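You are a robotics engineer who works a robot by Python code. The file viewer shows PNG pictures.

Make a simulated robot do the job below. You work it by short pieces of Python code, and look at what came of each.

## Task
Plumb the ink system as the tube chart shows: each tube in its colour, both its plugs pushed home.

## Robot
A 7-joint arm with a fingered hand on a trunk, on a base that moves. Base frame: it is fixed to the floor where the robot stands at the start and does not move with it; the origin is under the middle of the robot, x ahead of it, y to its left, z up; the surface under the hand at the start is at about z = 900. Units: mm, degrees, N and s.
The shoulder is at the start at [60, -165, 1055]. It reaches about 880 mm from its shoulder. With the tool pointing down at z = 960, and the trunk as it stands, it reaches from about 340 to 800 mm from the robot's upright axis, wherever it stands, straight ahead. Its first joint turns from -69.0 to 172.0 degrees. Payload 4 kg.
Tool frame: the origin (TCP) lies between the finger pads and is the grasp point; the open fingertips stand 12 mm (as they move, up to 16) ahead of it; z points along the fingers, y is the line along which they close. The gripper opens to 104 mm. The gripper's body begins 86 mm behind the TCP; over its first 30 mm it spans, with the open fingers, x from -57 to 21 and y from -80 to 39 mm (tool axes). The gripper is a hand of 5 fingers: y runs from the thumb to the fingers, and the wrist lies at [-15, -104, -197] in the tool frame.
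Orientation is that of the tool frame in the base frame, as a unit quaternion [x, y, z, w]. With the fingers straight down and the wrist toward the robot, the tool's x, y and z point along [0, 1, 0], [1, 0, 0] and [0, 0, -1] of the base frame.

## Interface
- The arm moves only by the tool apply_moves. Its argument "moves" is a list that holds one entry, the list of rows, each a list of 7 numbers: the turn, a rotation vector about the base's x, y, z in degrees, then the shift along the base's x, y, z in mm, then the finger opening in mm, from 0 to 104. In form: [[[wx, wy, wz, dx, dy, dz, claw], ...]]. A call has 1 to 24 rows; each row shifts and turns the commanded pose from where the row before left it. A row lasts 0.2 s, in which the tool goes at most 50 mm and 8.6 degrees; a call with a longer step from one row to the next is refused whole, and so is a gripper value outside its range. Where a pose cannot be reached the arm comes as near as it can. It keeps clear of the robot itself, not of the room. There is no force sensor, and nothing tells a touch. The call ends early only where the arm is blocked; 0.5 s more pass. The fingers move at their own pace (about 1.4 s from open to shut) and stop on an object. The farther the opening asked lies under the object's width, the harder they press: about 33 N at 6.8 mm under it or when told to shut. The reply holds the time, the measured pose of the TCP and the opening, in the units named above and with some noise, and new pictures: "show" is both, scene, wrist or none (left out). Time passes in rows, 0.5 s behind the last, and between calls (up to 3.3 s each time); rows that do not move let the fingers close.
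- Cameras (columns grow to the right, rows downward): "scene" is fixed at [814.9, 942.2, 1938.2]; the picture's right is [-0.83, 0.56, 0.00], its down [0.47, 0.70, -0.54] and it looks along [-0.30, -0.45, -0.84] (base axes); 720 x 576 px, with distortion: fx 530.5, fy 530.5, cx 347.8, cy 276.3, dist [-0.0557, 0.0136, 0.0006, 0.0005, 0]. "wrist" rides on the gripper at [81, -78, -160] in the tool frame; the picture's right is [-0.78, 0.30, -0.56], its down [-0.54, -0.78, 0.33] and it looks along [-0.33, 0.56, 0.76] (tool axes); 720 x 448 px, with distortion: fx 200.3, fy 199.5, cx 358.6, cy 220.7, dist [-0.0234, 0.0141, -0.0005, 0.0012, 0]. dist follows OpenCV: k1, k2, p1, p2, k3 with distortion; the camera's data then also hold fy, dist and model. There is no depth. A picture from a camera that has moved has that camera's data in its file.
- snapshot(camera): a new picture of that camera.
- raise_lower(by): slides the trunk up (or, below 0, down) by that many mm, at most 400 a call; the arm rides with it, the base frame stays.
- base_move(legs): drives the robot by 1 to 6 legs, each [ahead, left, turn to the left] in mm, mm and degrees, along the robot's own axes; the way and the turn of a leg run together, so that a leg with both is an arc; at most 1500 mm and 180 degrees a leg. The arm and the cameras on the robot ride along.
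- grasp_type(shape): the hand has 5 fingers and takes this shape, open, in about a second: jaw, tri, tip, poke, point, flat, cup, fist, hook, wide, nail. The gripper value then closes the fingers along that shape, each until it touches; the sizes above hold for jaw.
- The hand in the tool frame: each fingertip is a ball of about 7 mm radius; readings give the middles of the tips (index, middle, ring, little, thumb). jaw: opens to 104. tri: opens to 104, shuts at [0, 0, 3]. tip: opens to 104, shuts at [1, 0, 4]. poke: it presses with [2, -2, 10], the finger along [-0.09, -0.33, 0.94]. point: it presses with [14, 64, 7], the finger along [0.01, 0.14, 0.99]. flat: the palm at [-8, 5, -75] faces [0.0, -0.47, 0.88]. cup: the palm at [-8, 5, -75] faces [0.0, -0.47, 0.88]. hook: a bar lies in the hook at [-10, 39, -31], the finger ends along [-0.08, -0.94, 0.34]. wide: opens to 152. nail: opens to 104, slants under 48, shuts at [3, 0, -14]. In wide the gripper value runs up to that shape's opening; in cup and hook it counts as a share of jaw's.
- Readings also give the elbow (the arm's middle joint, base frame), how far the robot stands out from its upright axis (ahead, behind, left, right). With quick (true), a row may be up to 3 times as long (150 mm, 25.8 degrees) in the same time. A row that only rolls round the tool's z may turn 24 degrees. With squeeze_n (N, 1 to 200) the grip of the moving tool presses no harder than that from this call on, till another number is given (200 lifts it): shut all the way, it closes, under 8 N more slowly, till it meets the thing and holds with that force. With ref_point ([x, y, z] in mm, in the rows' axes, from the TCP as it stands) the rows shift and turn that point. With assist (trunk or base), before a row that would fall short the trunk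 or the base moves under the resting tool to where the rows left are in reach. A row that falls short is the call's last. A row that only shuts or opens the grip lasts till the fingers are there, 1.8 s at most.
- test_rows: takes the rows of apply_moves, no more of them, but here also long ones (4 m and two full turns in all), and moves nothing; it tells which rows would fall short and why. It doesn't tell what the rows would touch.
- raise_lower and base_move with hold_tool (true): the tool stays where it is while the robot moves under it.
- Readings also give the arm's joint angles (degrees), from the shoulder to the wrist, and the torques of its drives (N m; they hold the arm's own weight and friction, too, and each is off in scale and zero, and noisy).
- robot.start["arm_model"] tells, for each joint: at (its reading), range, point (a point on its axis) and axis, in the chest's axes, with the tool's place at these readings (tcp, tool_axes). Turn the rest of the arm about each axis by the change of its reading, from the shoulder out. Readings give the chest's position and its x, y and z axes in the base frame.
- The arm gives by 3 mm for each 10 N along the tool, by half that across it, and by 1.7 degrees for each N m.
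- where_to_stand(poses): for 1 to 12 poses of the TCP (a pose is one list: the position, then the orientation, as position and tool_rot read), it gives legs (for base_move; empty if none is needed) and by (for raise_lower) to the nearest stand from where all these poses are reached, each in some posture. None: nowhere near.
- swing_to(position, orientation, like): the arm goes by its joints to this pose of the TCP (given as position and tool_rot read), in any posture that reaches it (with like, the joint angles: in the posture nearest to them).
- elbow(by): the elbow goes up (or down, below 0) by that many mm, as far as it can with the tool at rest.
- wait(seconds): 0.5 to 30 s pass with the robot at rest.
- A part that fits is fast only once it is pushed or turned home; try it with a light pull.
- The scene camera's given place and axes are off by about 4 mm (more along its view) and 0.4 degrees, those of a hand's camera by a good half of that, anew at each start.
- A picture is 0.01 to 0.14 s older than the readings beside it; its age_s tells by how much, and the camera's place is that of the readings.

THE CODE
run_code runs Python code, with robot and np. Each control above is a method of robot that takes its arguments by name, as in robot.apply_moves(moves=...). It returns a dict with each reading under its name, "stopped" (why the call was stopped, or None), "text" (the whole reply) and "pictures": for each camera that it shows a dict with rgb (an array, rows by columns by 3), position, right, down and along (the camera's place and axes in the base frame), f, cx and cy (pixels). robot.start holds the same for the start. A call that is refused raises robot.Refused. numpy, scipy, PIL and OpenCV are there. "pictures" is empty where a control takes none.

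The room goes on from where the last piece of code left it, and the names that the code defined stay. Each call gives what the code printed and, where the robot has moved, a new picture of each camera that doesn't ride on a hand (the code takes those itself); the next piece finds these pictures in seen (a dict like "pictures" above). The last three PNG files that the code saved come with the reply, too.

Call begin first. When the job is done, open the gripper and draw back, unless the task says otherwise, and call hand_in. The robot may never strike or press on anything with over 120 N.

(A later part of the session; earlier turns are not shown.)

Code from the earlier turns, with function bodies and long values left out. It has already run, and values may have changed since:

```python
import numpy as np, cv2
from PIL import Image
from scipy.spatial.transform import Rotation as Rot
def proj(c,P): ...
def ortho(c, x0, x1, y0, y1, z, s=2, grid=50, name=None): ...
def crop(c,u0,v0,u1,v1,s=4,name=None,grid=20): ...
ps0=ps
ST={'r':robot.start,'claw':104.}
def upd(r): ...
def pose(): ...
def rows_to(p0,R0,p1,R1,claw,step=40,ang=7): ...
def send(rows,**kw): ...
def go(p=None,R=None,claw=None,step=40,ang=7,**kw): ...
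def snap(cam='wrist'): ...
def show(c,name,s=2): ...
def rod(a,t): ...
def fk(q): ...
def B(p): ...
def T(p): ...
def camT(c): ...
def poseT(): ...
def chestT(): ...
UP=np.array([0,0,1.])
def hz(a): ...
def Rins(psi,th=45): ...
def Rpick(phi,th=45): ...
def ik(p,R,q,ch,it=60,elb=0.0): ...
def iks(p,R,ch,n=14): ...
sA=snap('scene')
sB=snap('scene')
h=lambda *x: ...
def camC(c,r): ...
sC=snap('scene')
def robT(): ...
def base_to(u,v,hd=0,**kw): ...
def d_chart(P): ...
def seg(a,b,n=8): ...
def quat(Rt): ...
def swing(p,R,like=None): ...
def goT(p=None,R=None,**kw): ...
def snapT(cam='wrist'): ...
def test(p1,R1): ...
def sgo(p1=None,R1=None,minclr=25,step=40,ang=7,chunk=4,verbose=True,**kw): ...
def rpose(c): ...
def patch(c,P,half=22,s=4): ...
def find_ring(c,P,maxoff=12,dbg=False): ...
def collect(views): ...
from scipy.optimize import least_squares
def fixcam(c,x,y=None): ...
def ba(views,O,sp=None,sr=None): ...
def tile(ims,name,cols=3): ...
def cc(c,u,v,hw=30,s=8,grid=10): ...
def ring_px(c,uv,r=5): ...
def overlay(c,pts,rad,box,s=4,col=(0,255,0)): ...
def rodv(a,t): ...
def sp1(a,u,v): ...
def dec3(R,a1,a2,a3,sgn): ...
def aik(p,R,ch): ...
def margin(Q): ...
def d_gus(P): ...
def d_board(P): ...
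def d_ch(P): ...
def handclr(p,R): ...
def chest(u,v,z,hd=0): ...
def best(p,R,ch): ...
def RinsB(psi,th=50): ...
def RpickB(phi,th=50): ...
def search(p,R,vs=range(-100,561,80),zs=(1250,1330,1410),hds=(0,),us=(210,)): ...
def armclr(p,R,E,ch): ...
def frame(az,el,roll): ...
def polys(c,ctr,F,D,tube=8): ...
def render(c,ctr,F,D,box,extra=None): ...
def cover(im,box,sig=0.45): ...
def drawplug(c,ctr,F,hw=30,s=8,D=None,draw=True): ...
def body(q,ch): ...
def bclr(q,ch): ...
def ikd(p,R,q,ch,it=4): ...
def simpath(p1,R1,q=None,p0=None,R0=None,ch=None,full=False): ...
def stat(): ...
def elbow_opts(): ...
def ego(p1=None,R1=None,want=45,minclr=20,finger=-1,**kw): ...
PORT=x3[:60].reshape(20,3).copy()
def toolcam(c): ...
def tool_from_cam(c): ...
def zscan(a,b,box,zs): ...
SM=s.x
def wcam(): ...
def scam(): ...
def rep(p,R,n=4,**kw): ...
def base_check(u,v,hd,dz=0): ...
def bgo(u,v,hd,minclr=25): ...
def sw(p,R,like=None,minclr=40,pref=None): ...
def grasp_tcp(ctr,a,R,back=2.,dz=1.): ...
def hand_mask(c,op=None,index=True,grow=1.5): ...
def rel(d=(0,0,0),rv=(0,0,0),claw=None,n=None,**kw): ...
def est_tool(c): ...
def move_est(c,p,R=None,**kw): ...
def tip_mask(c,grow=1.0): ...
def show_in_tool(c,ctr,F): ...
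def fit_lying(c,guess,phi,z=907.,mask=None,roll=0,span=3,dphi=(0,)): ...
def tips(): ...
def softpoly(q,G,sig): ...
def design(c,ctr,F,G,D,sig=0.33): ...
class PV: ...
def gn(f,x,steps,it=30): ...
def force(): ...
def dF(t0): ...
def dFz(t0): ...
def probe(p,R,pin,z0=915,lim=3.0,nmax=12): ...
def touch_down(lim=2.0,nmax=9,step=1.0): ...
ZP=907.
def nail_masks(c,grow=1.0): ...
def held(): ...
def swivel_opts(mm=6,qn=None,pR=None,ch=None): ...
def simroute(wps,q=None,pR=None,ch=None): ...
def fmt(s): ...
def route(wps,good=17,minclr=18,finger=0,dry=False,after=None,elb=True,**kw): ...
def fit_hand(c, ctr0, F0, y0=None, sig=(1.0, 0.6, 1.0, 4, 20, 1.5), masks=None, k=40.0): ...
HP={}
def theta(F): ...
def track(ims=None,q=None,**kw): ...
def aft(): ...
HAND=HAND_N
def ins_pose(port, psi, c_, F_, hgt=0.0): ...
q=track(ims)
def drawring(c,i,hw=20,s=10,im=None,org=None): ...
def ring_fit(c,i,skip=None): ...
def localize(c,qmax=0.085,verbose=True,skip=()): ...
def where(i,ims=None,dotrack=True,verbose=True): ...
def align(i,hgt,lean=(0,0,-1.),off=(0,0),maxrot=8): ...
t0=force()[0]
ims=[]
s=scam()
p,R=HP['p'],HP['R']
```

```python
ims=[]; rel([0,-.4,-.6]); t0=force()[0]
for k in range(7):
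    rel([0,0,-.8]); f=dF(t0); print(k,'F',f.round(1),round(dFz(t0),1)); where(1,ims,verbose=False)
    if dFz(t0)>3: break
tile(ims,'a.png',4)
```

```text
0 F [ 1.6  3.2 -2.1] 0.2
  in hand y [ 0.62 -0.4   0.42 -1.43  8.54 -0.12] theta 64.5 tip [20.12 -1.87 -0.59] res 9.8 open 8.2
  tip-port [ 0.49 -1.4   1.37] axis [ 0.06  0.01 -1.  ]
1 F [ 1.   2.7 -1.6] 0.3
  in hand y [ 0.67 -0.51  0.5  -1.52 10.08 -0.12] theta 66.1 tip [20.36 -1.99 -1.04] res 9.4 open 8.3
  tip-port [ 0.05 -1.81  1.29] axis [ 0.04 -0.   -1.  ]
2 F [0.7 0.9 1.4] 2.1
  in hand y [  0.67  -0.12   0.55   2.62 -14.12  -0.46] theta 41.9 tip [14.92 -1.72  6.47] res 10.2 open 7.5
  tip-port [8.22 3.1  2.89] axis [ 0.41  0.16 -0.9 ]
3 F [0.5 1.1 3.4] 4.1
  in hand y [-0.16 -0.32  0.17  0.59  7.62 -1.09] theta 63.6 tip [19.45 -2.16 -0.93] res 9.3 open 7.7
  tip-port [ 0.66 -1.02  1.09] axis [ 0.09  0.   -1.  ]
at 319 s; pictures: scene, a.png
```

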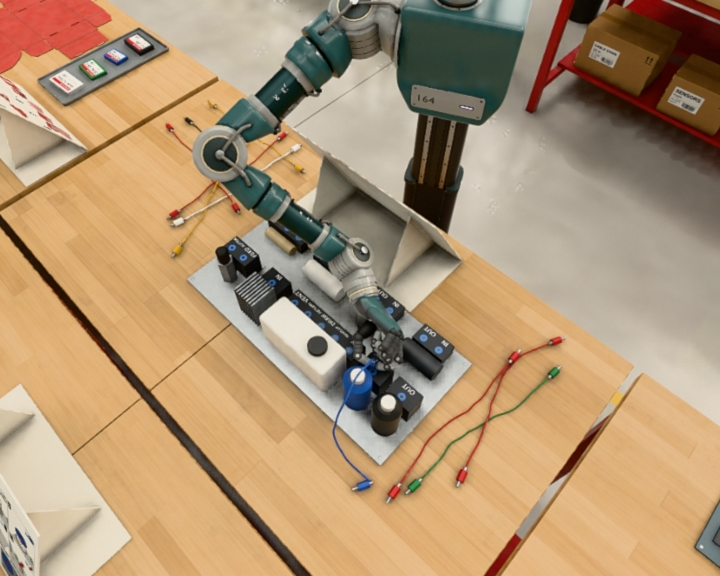

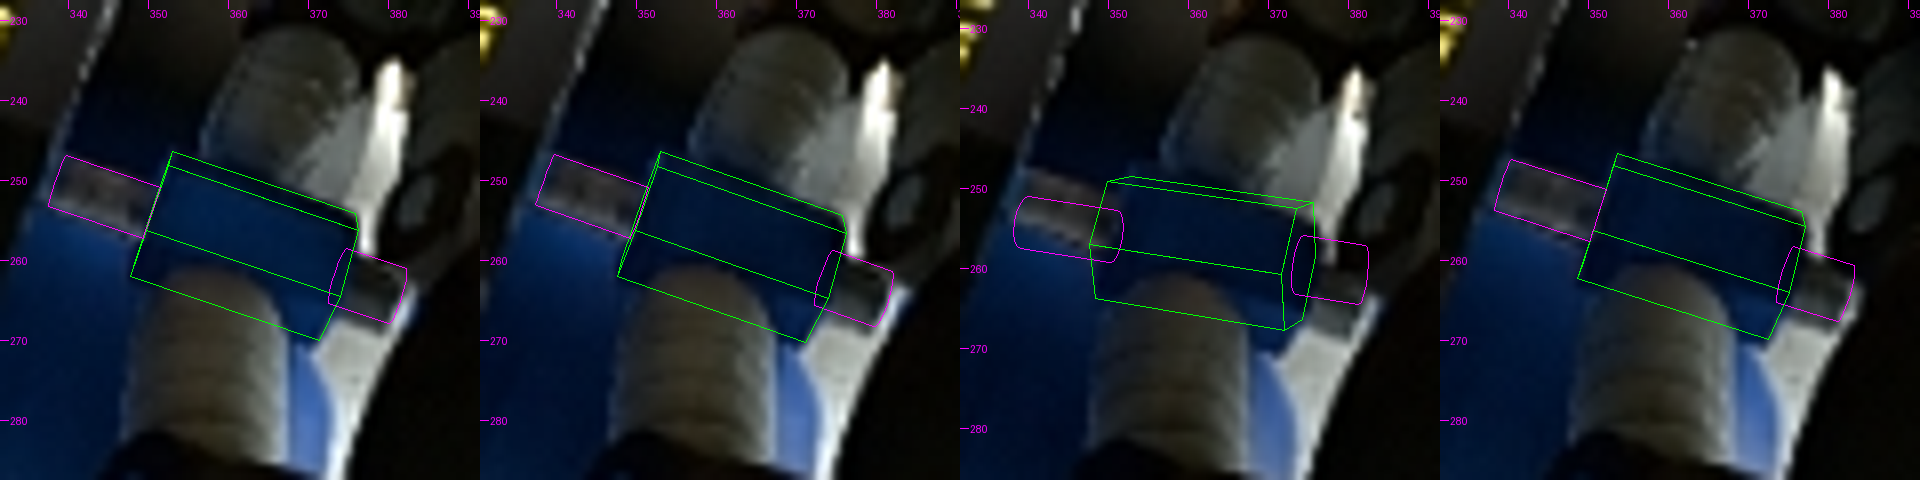

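```python
ims=[]
def stepw(d,i,t0,ims=None):
    rel(d); q=wcam(); ql=localize(q,verbose=False); p,R=tool_from_cam(ql); dd=p+R@HP['tip']-PORT[i]
    print(np.array(d),'F',dF(t0).round(1),'Fz',round(dFz(t0),1),'rigid tip',dd,'open',ST['r']['opening'])
    if ims is not None: ims.append(cc(q,355,255,26,8))
    return dFz(t0)
for d in [(-.5,1,0),(-.7,.7,0),(0,.8,0),(-1,0,0)]:
    f=stepw(d,1,t0,ims)
    if f<1.2: break
tile(ims,'a.png',4)
```

```text
[-0.5  1.   0. ] F [ 0.8 -0.   3.4] Fz 3.5 rigid tip [ 0.81 -0.93  1.06] open 7.7
[-0.7  0.7  0. ] F [1.8 1.  2.3] Fz 3.3 rigid tip [-0.09 -0.32  1.12] open 7.9
[0.  0.8 0. ] F [0.9 0.1 3.7] Fz 4.0 rigid tip [ 0.4  -0.53  0.92] open 7.9
[-1  0  0] F [ 0.9 -0.6  3.4] Fz 3.2 rigid tip [-0.24 -0.51  1.06] open 7.8
at 322 s; pictures: scene, a.png
```

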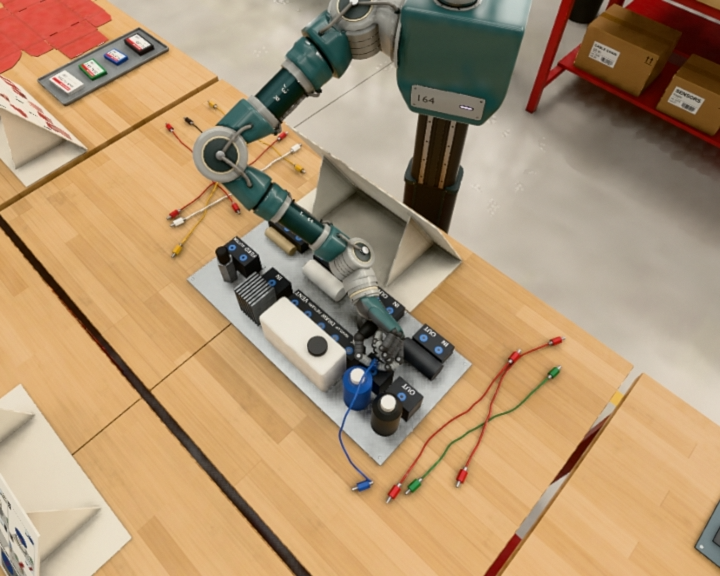

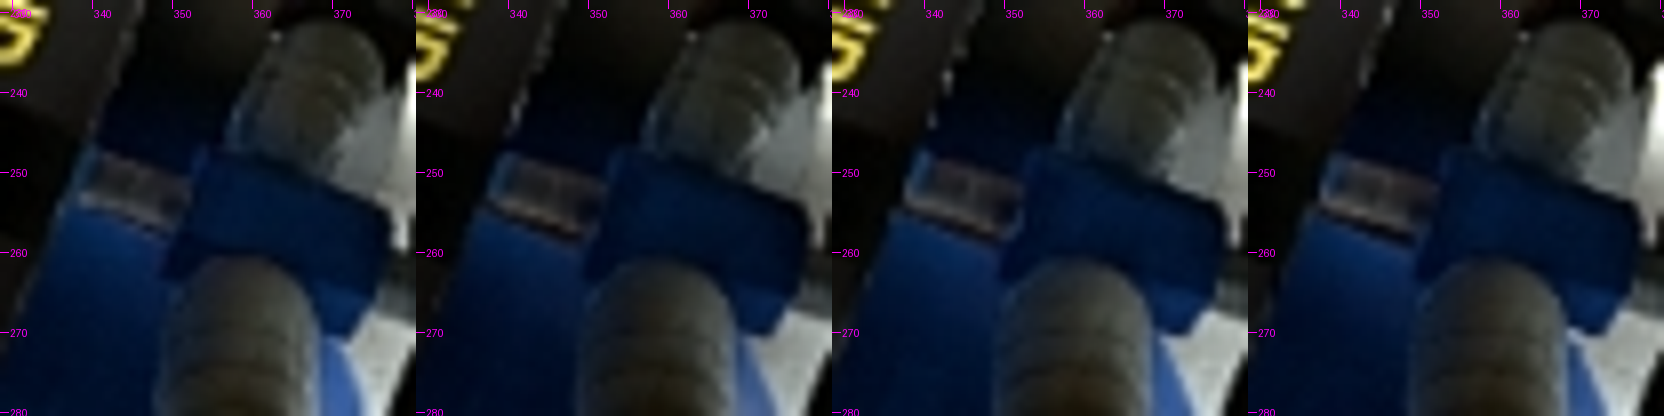

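```python
SCs=[fixcam(camT(k),SM) for k in (ps0,sA,sB,sC)]
Sm=dict(SCs[0]); Sm['rgb']=np.mean([k['rgb'] for k in SCs],0).astype(np.uint8)
for i in range(20):
    b=ring_fit(Sm,i)
    if b: print(i,proj(Sm,PORT[i]),b[0]-proj(Sm,PORT[i]),round(b[1],2))
ss=[scam() for k in range(6)]; s=dict(ss[0]); s['rgb']=np.clip((np.mean([k['rgb'] for k in ss],0)/255)**.6*255,0,255).astype(np.uint8)
where(1); p,R=HP['p'],HP['R']
tile([drawring(Sm,1,12,24),drawplug(s,p+R@HP['c'],R@HP['F'],hw=12,s=24),drawplug(s,p+R@HP['c'],R@HP['F'],hw=12,s=24,draw=False)],'a.png',3)
```

```text
0 [401.29 396.06] [ 0.11 -0.03] 0.09
1 [372.46 370.96] [-0.37  0.09] 0.12
7 [271.66 282.5 ] [-0.44  0.05] 0.21
8 [242.94 257.  ] [-0.07  0.2 ] 0.03
9 [231.75 247.13] [-0.02  0.05] 0.03
10 [438.14 349.57] [0.09 0.03] 0.02
11 [423.18 337.56] [-0.02 -0.05] 0.02
12 [389.21 310.24] [-0.09 -0.14] 0.02
13 [375.46 299.19] [-0.07 -0.23] 0.02
14 [347.43 276.63] [-0.09 -0.16] 0.03
15 [334.74 266.41] [-0.06 -0.26] 0.02
16 [322.41 256.49] [-0.02 -0.17] 0.03
17 [298.52 237.19] [ 0.09 -0.04] 0.03
18 [287.1 228. ] [ 0.07 -0.09] 0.02
19 [275.98 219.06] [ 0.15 -0.15] 0.03
  in hand y [-0.27 -0.27 -0.14  0.95  3.65 -1.39] theta 59.7 tip [18.81 -2.22  0.09] res 9.1 open 7.8
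  rings [10, 11] corr [ 0.44 -0.03  0.1  -0.   -0.    0.  ] rms 0.27
  tip-port [ 0.87 -0.07  1.28] axis [ 0.15  0.02 -0.99]
at 322 s; pictures: a.png
```

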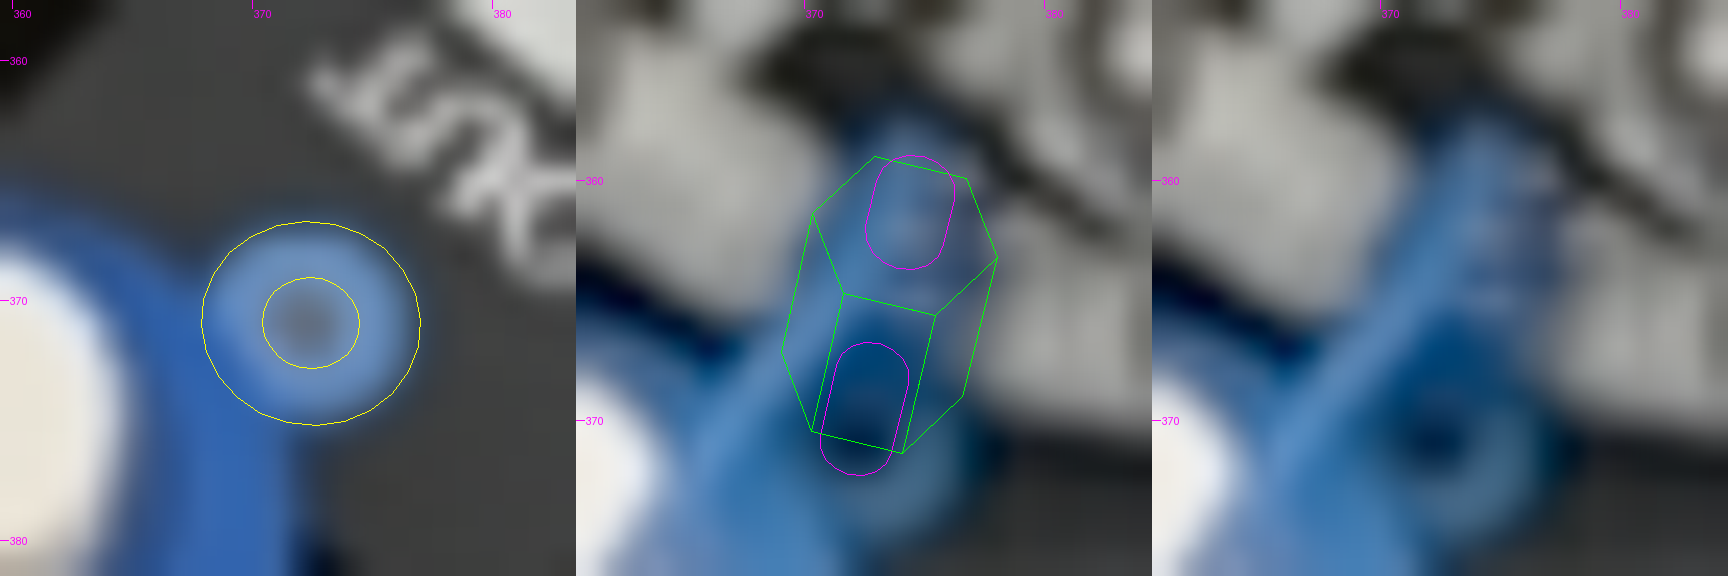

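```python
ims=[]
rel([0,0,5]); where(1,ims,verbose=False); d=HP['d']
rel([1.5-d[0],1.5-d[1],-1.5]); where(1,ims,verbose=False)
d=HP['d']; rel([.7*(1.5-d[0]),.7*(1.5-d[1]),-.7]); t0=force()[0]; where(1,ims,verbose=False)
for k in range(7):
    f=stepw([0,0,-.8],1,t0,ims)
    if f>2.5: break
tile(ims,'a.png',4)
```

```text
in hand y [ 1.3  -0.56  0.07 -2.27 17.98  1.38] theta 74.0 tip [22.16 -1.46 -3.89] res 7.5 open 7.5
  tip-port [-5.11 -0.54  3.3 ] axis [-0.1  -0.03 -0.99]
  in hand y [ 1.23 -0.52  0.33 -0.08 14.24  0.25] theta 70.2 tip [21.52 -1.85 -2.35] res 8.7 open 8.3
  tip-port [3.85 2.06 1.91] axis [-0.03 -0.02 -1.  ]
  in hand y [ 1.22 -0.51  0.4  -1.12 14.69  0.14] theta 70.7 tip [21.52 -1.89 -2.45] res 8.7 open 8.3
  tip-port [1.57 2.46 1.87] axis [-0.03 -0.03 -1.  ]
[ 0.   0.  -0.8] F [-0.3  0.4  0.1] Fz 0.3 rigid tip [1.59 2.27 1.91] open 8.3
[ 0.   0.  -0.8] F [-0.1  0.   0.3] Fz 0.3 rigid tip [1.29 2.97 1.06] open 8.3
[ 0.   0.  -0.8] F [-0.5 -1.6  0.4] Fz -0.6 rigid tip [ 2.5   1.39 -0.29] open 8.3
[ 0.   0.  -0.8] F [ 0.6 -0.6  0.3] Fz 0.1 rigid tip [ 1.74  1.95 -0.74] open 8.3
[ 0.   0.  -0.8] F [-0.8 -1.9  2.4] Fz 1.1 rigid tip [ 1.52  1.71 -1.69] open 8.3
[ 0.   0.  -0.8] F [-0.7 -1.   2.8] Fz 2.0 rigid tip [ 2.    1.79 -2.78] open 8.4
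[ 0.   0.  -0.8] F [-0.9 -0.2  3.7] Fz 3.4 rigid tip [ 1.58  1.8  -3.29] open 8.1
at 329 s; pictures: scene, a.png
```

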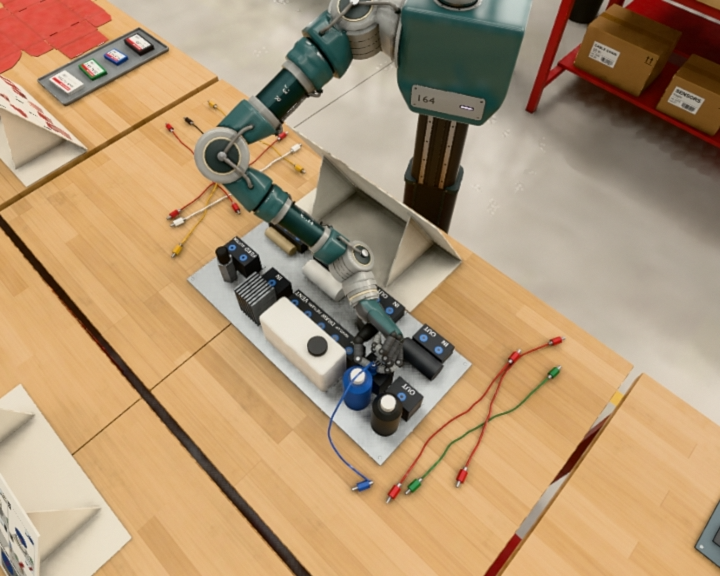

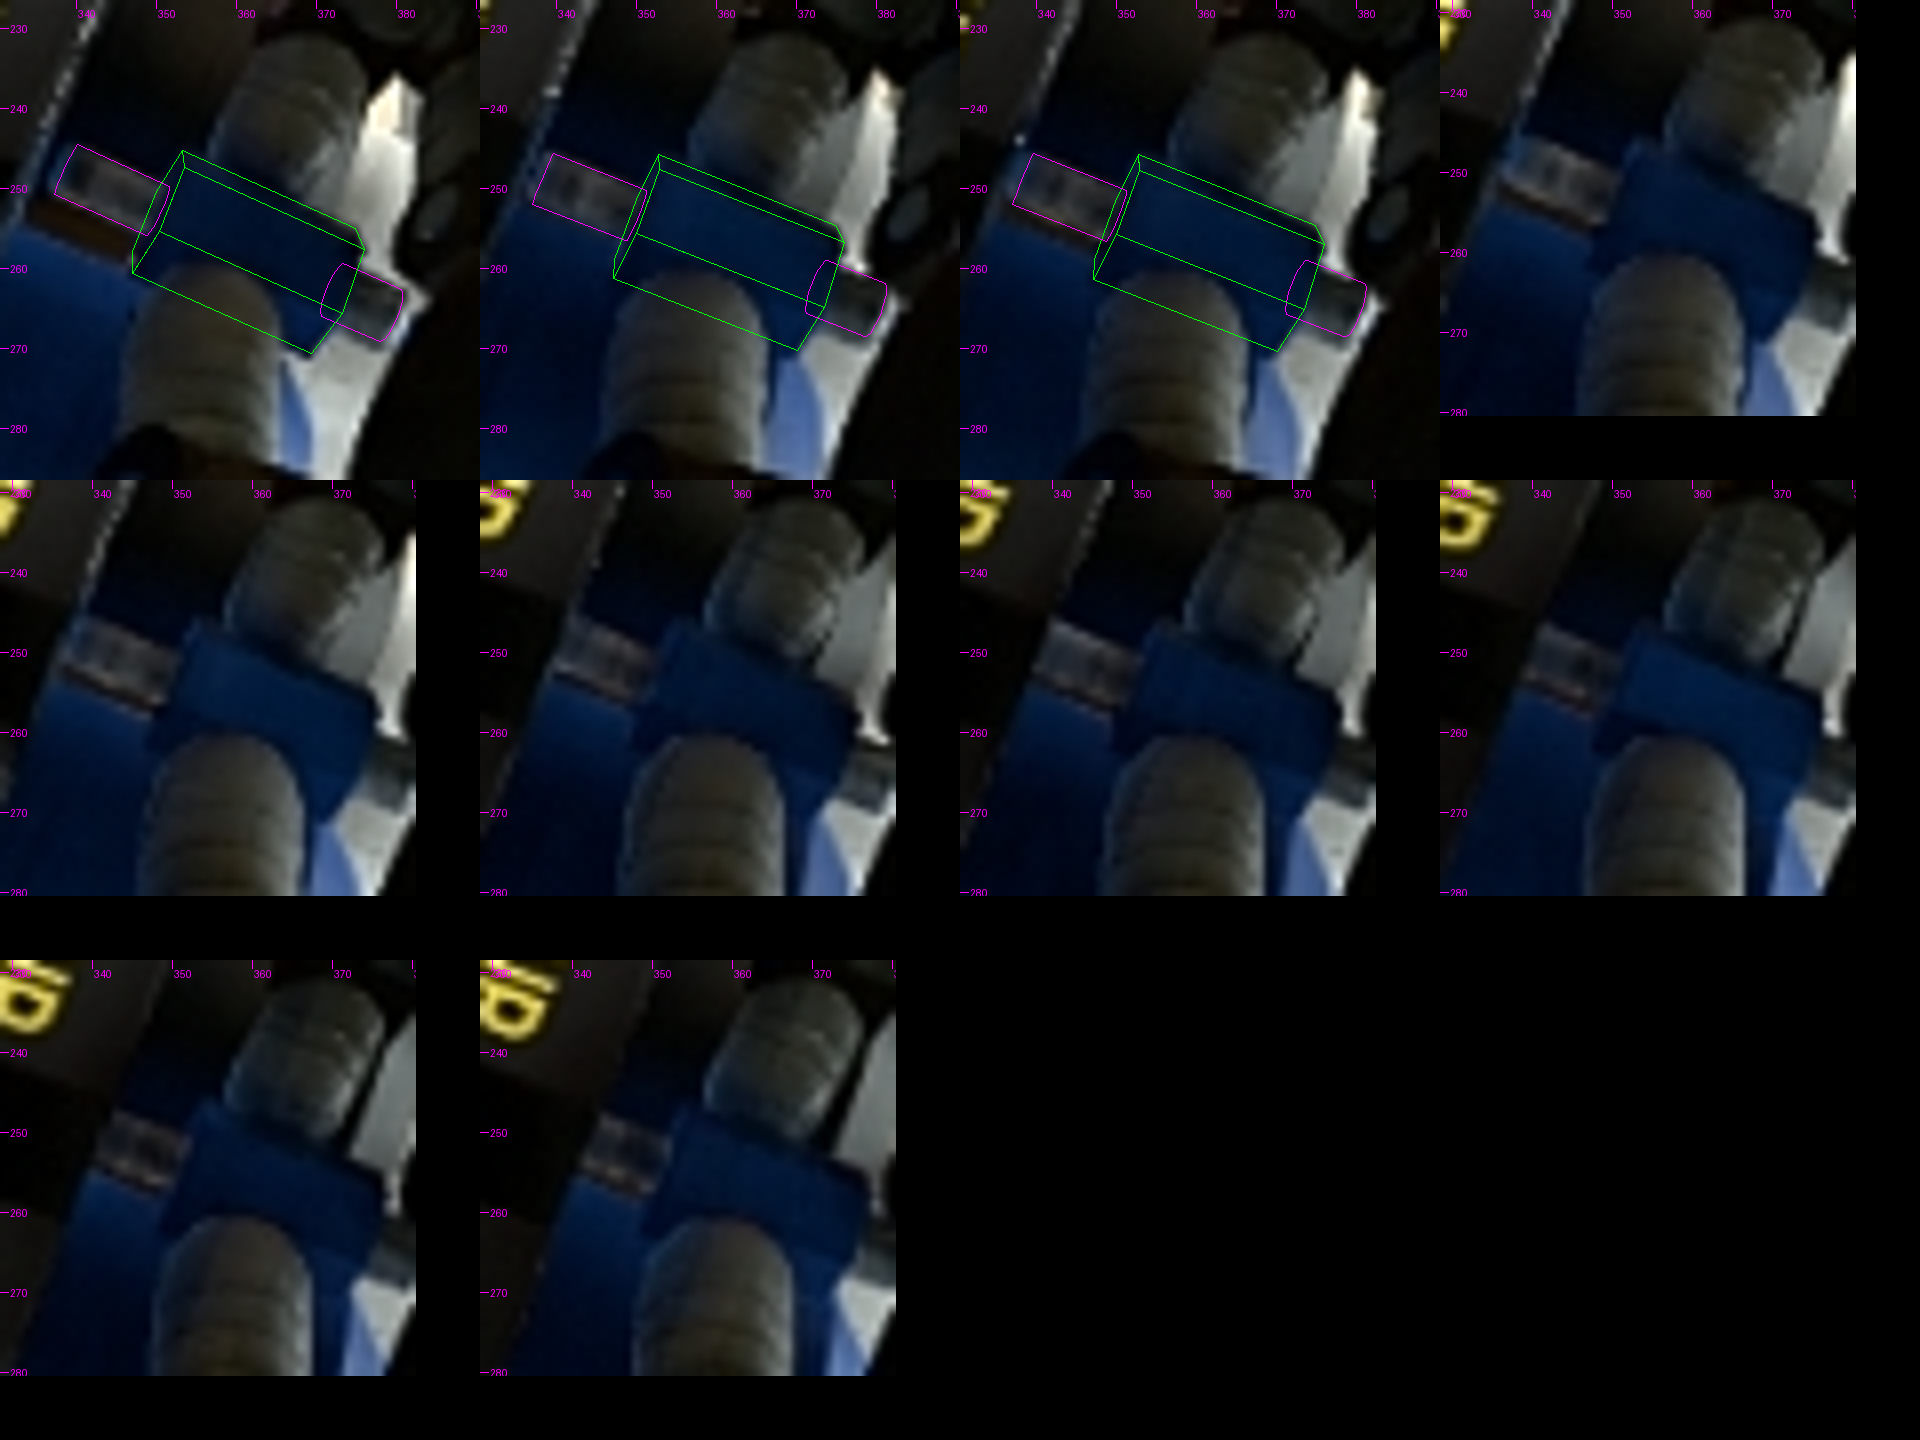

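```python
def pivot(pt_tool,rv,d=(0,0,0),n=None,**kw):
    p,R=poseT(); o=R@np.array(pt_tool); Rr=Rot.from_rotvec(rv,degrees=True).as_matrix()
    return rel(o-Rr@o+d,rv,n=n or max(1,int(np.ceil(np.linalg.norm(rv)/2))),**kw)
p,R=poseT(); print(handclr(p,R)[0].round(), (HAND[-2,:3]@R.T+p))
ims=[]
yv=R[:,1]
for k in range(3):
    pivot(HP['c'],yv*4,d=(0,0,-.3)); p,R=poseT(); print('tilt',np.degrees(np.arccos(-R[2,2])).round(1),'cam clr',handclr(p,R)[0][-2].round(),'Fz',round(dFz(t0),1)); q=wcam(); ims.append(cc(q,355,255,26,8))
where(1,ims)
tile(ims,'a.png',4)
```

```text
[ 9.  9. 11. 22. 30. 29. 26. 44. 53. 45. 68. 49.  7. 20. 20. 29. 38. 44. 53. 65. 70. 11.  4. 39.] [536.89 344.63 963.93]
tilt 63.9 cam clr 17.0 Fz 2.6
tilt 60.2 cam clr 27.0 Fz 1.5
tilt 56.0 cam clr 40.0 Fz 1.2
  in hand y [ 0.64 -0.28  0.41 -1.13 12.61  0.05] theta 68.6 tip [20.76 -1.68 -2.02] res 6.7 open 8.1
  rings [3, 10, 11] corr [ 1.29  0.82  0.26  0.06  0.03 -0.04] rms 0.24
  tip-port [-2.81  0.18 -3.1 ] axis [-0.19 -0.1  -0.98]
at 332 s; pictures: scene, a.png
```

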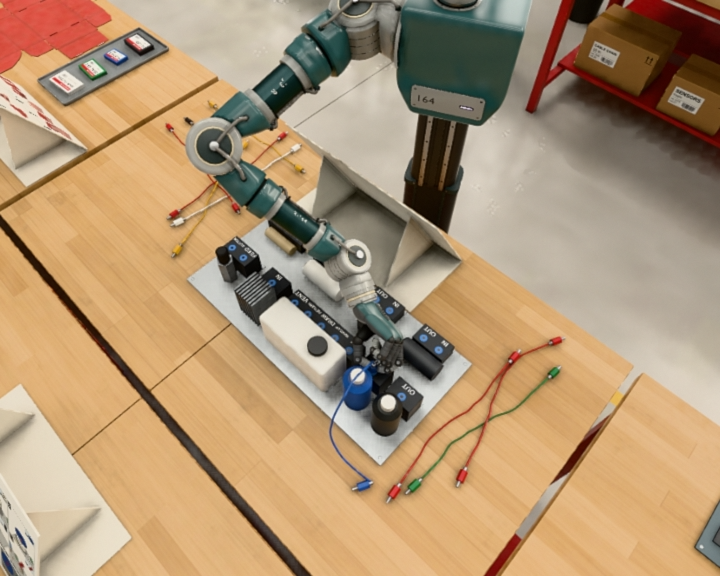

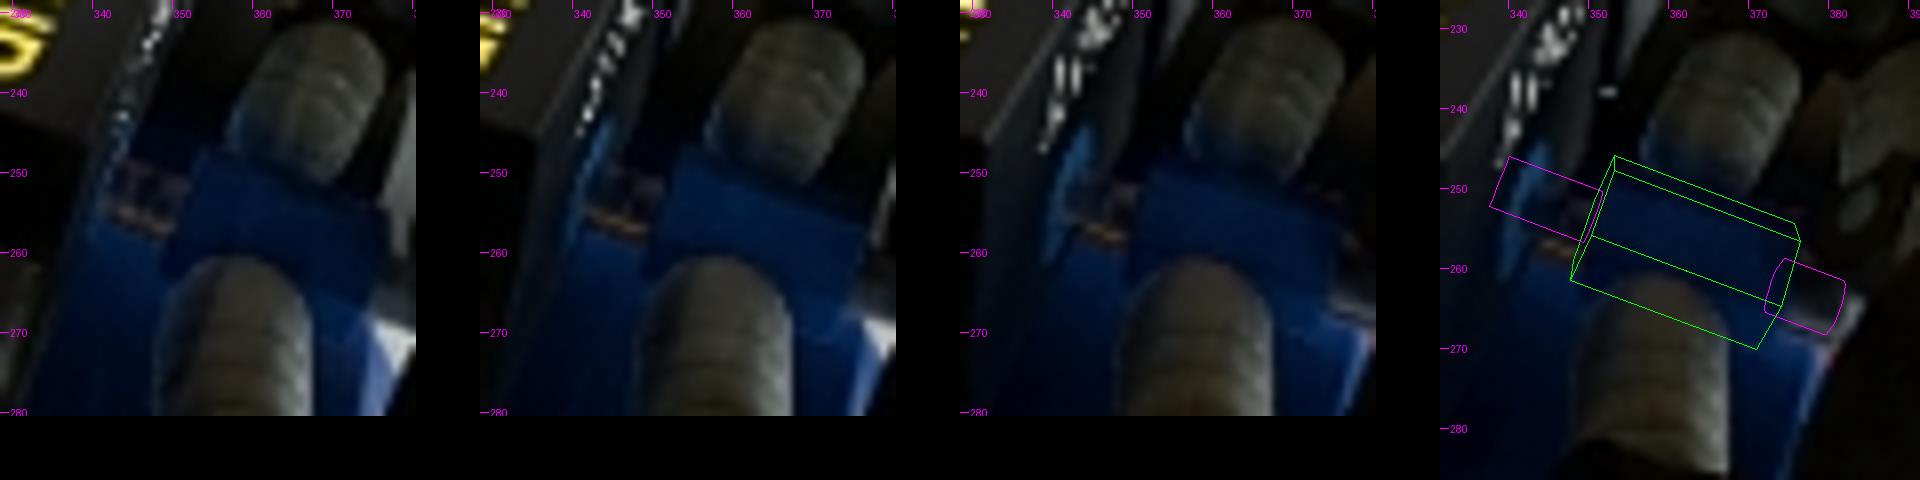

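```python
rel(n=2,squeeze_n=16); ims=[]
for k in range(12):
    f=stepw([0,0,-1],1,t0,ims)
    if f>13 or ST['r']['opening']<4: break
tile([Image.fromarray(np.clip((np.array(i)/255.)**.55*255,0,255).astype(np.uint8)) for i in ims],'a.png',4)
```

```text
[ 0  0 -1] F [-0.9 -4.4  4. ] Fz 0.8 rigid tip [-1.95  0.28 -3.31] open 7.4
[ 0  0 -1] F [-0.4 -3.2  4.8] Fz 2.5 rigid tip [-1.33 -0.09 -4.92] open 7.0
[ 0  0 -1] F [-0.6 -4.3  5.9] Fz 2.8 rigid tip [-1.41  0.04 -5.  ] open 6.9
[ 0  0 -1] F [-1.  -3.6  7.5] Fz 4.8 rigid tip [-1.45  0.11 -5.64] open 6.9
[ 0  0 -1] F [-0.7 -5.4  9.1] Fz 5.3 rigid tip [-1.59  0.19 -6.58] open 6.9
[ 0  0 -1] F [-0.6 -5.4  9. ] Fz 5.2 rigid tip [-1.59  0.24 -6.59] open 6.9
[ 0  0 -1] F [-1.4 -7.1 11.8] Fz 6.6 rigid tip [-1.35  0.63 -7.3 ] open 7.0
[ 0  0 -1] F [ 0.3 -2.6  9.4] Fz 7.7 rigid tip [-1.37  0.46 -7.8 ] open 7.0
[ 0  0 -1] F [-1.  -6.  13.9] Fz 9.6 rigid tip [-1.66  0.54 -8.56] open 7.0
[ 0  0 -1] F [-1.1 -4.4 13. ] Fz 9.7 rigid tip [-1.69  0.46 -8.86] open 7.0
[ 0  0 -1] F [-0.6 -4.7  9.9] Fz 6.4 rigid tip [ -1.75   0.52 -11.3 ] open 6.9
[ 0  0 -1] F [-1.6 -4.7 10.5] Fz 6.8 rigid tip [ -1.59   0.16 -12.39] open 6.9
at 341 s; pictures: scene, a.png
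```

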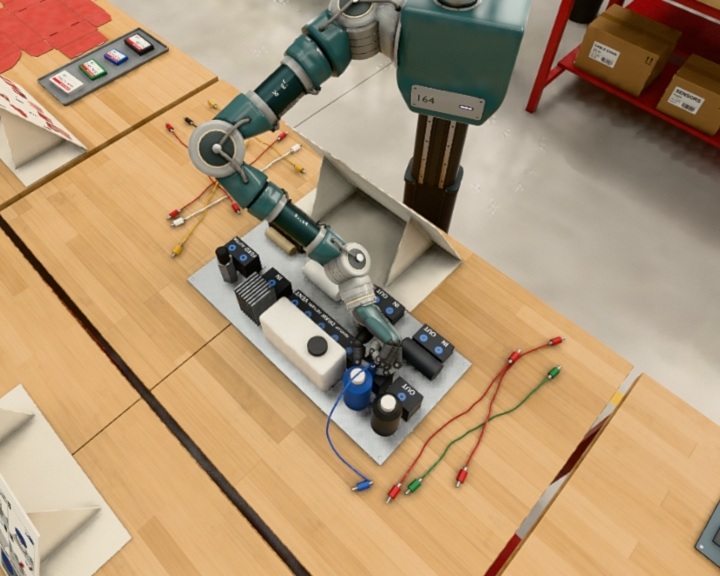

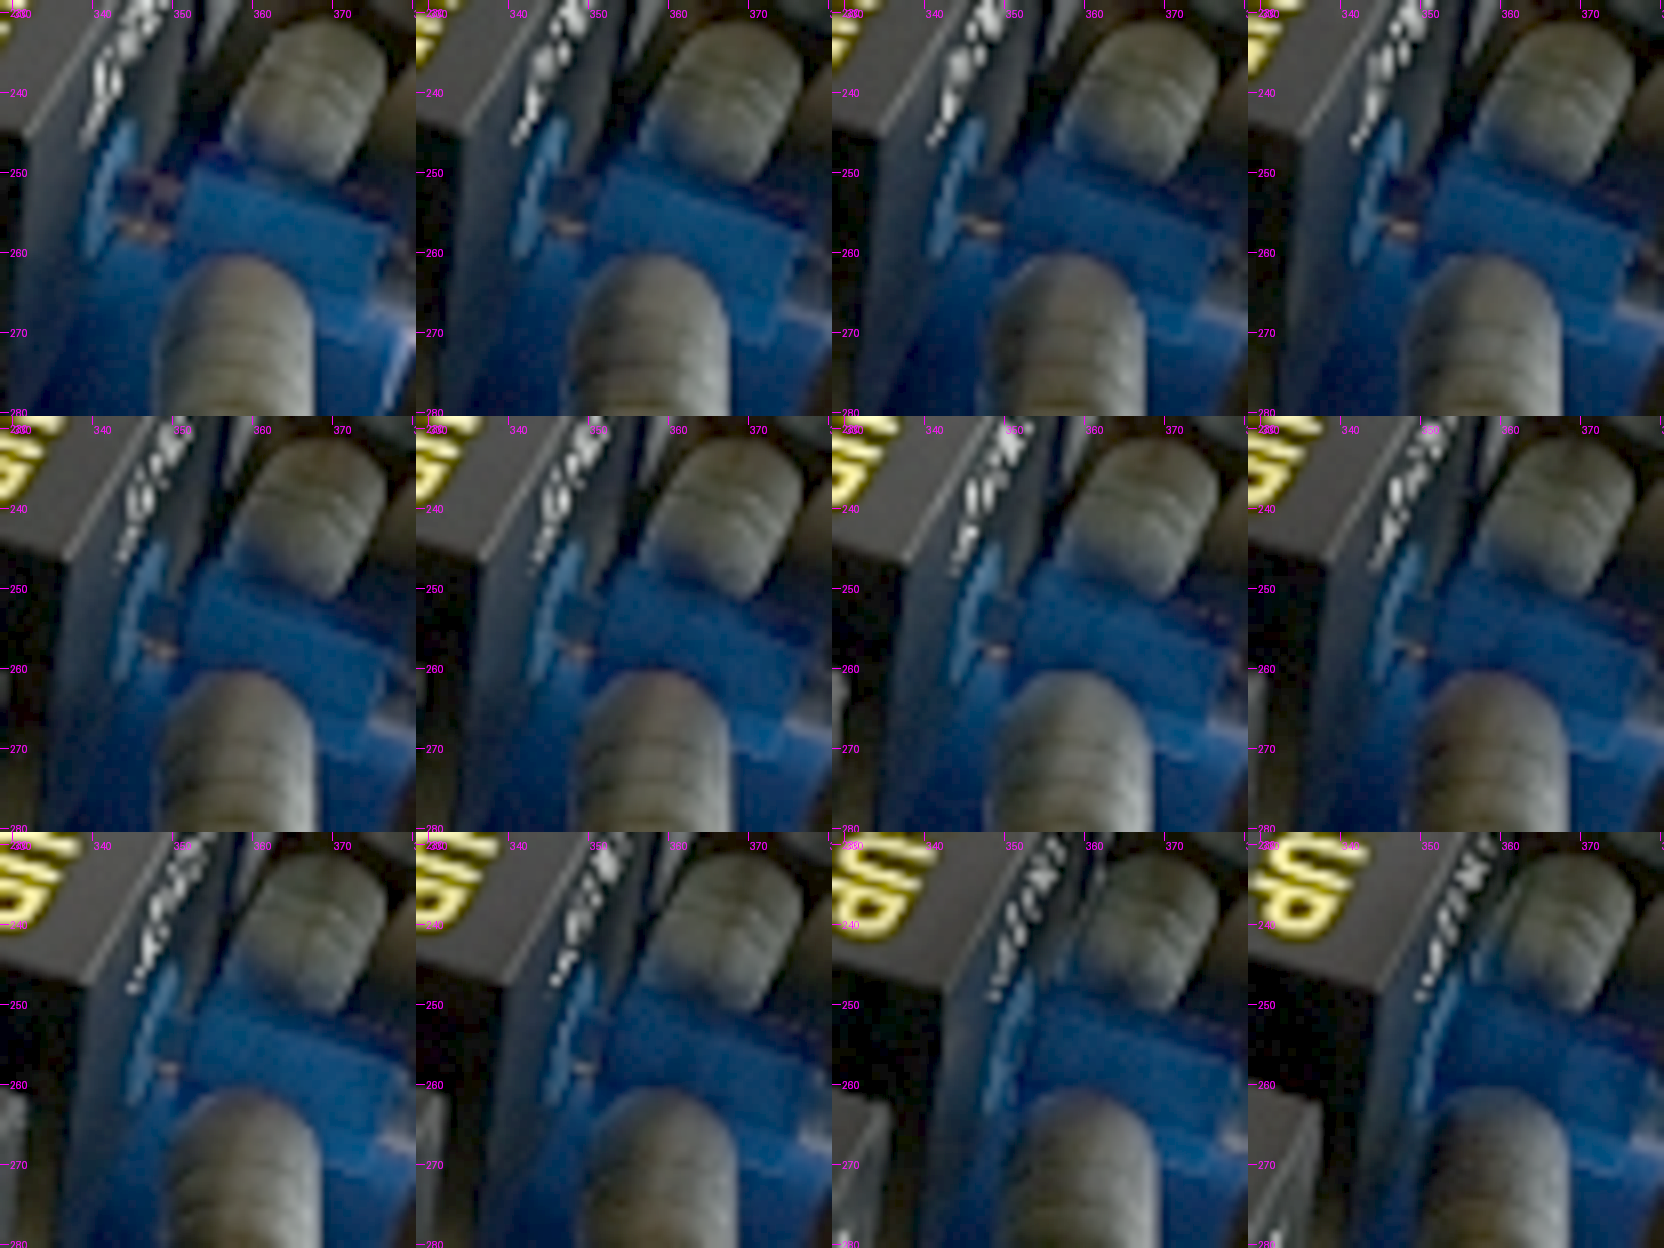

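```python
def gam(i,g=.55): return Image.fromarray(np.clip((np.array(i)/255.)**g*255,0,255).astype(np.uint8))
ims=[]
for k in range(3):
    f=stepw([0,0,-1],1,t0,ims)
    if f>13: break
for k in range(9):
    f=stepw([0,0,1.5],1,t0,ims)
    if f<-4.5: break
tile([gam(i) for i in ims],'a.png',4)
```

```text
[ 0  0 -1] F [-1.3 -4.5 11.4] Fz 7.9 rigid tip [ -1.44  -0.03 -13.37] open 6.9
[ 0  0 -1] F [-1.3 -6.3 15.4] Fz 10.7 rigid tip [ -1.56   0.25 -13.46] open 7.0
[ 0  0 -1] F [-2.4 -8.6 17.8] Fz 11.2 rigid tip [ -1.44   0.16 -13.54] open 7.3
[0.  0.  1.5] F [-0.4 -4.7 12.1] Fz 8.8 rigid tip [ -1.45   0.16 -13.56] open 7.3
[0.  0.  1.5] F [-1.4 -4.7  9.1] Fz 5.6 rigid tip [ -1.37   0.13 -13.12] open 7.3
[0.  0.  1.5] F [ 0.7 -1.8  4.5] Fz 3.4 rigid tip [ -1.33   0.21 -12.6 ] open 7.2
[0.  0.  1.5] F [ 0.8 -1.4  1.7] Fz 0.9 rigid tip [ -1.42   0.97 -12.5 ] open 7.0
[0.  0.  1.5] F [ 1.  -1.7  0.8] Fz -0.1 rigid tip [ -1.48   0.25 -11.87] open 6.6
[0.  0.  1.5] F [ 1.3 -0.8 -2.3] Fz -2.6 rigid tip [ -1.74   0.11 -11.29] open 6.5
[0.  0.  1.5] F [ 1.5 -0.5 -5.7] Fz -5.7 rigid tip [ -1.68   0.15 -10.52] open 6.0
at 345 s; pictures: scene, a.png
```

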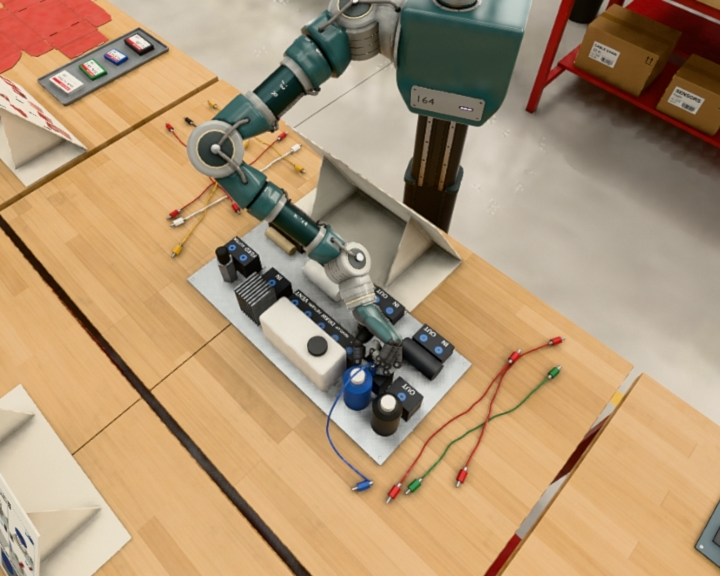

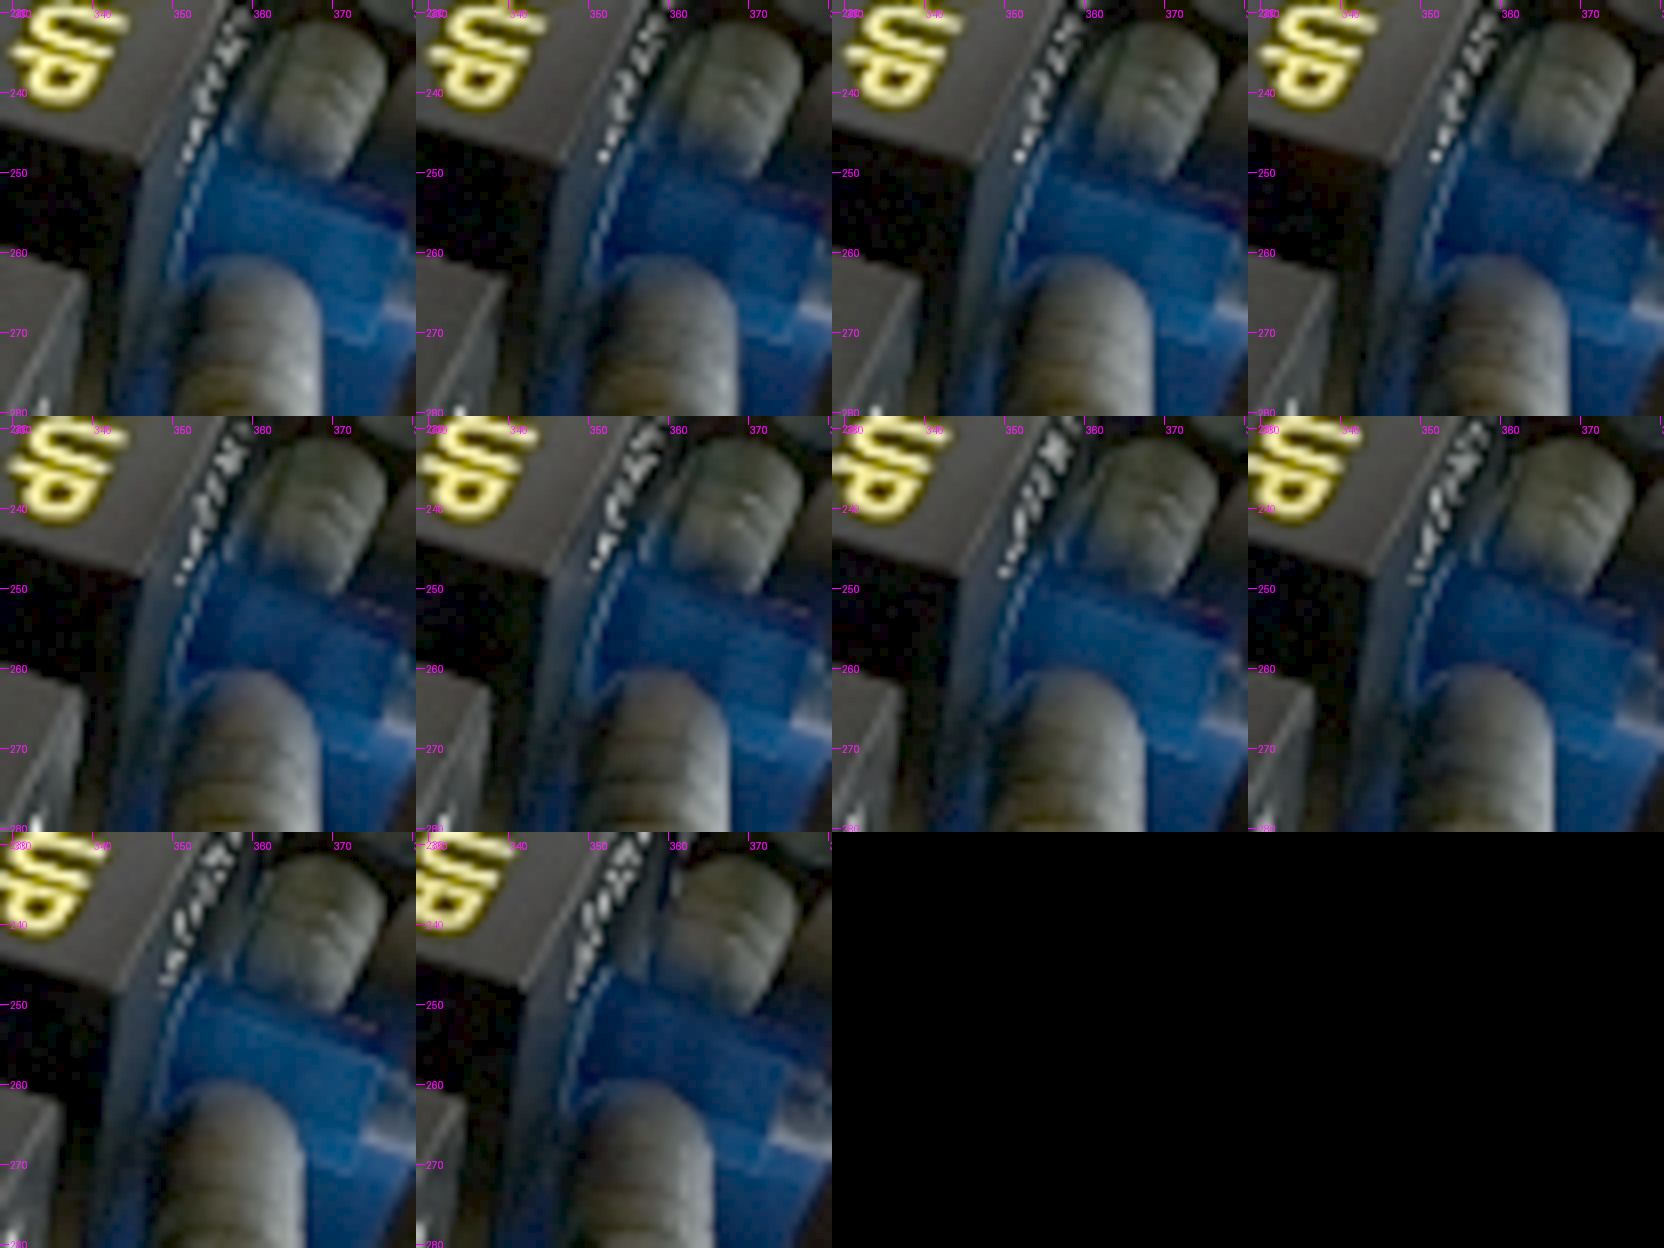

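```python
rel([0,0,-3]); rel(claw=24); rel()
p,R=poseT(); hh=R[:,2].copy(); hh[2]=0; hh/=np.linalg.norm(hh)
rel(-22*hh+[0,0,6],n=3); q=wcam(); a=gam(cc(q,350,255,40,6)); 
rel(-5*hh+[0,0,60],n=4); stat()
q=wcam(); s=scam(); show(q,'w.png'); tile([a,crop(s,300,350,420,510,4)],'a.png',2)
ortho(s,700,950,450,750,ZP,s=3,name='o.png')
```

```text
t 350.1 tcp [ 649.21  491.99 1035.  ] q [  77.   38. -124.  118.  -24.  -45.   39.] elb [ 661.   86. 1325.] open 24.3 clr [59. 45.] chest [ 213.  267. 1402.]
at 350 s; pictures: scene, w.png, a.png, o.png
```

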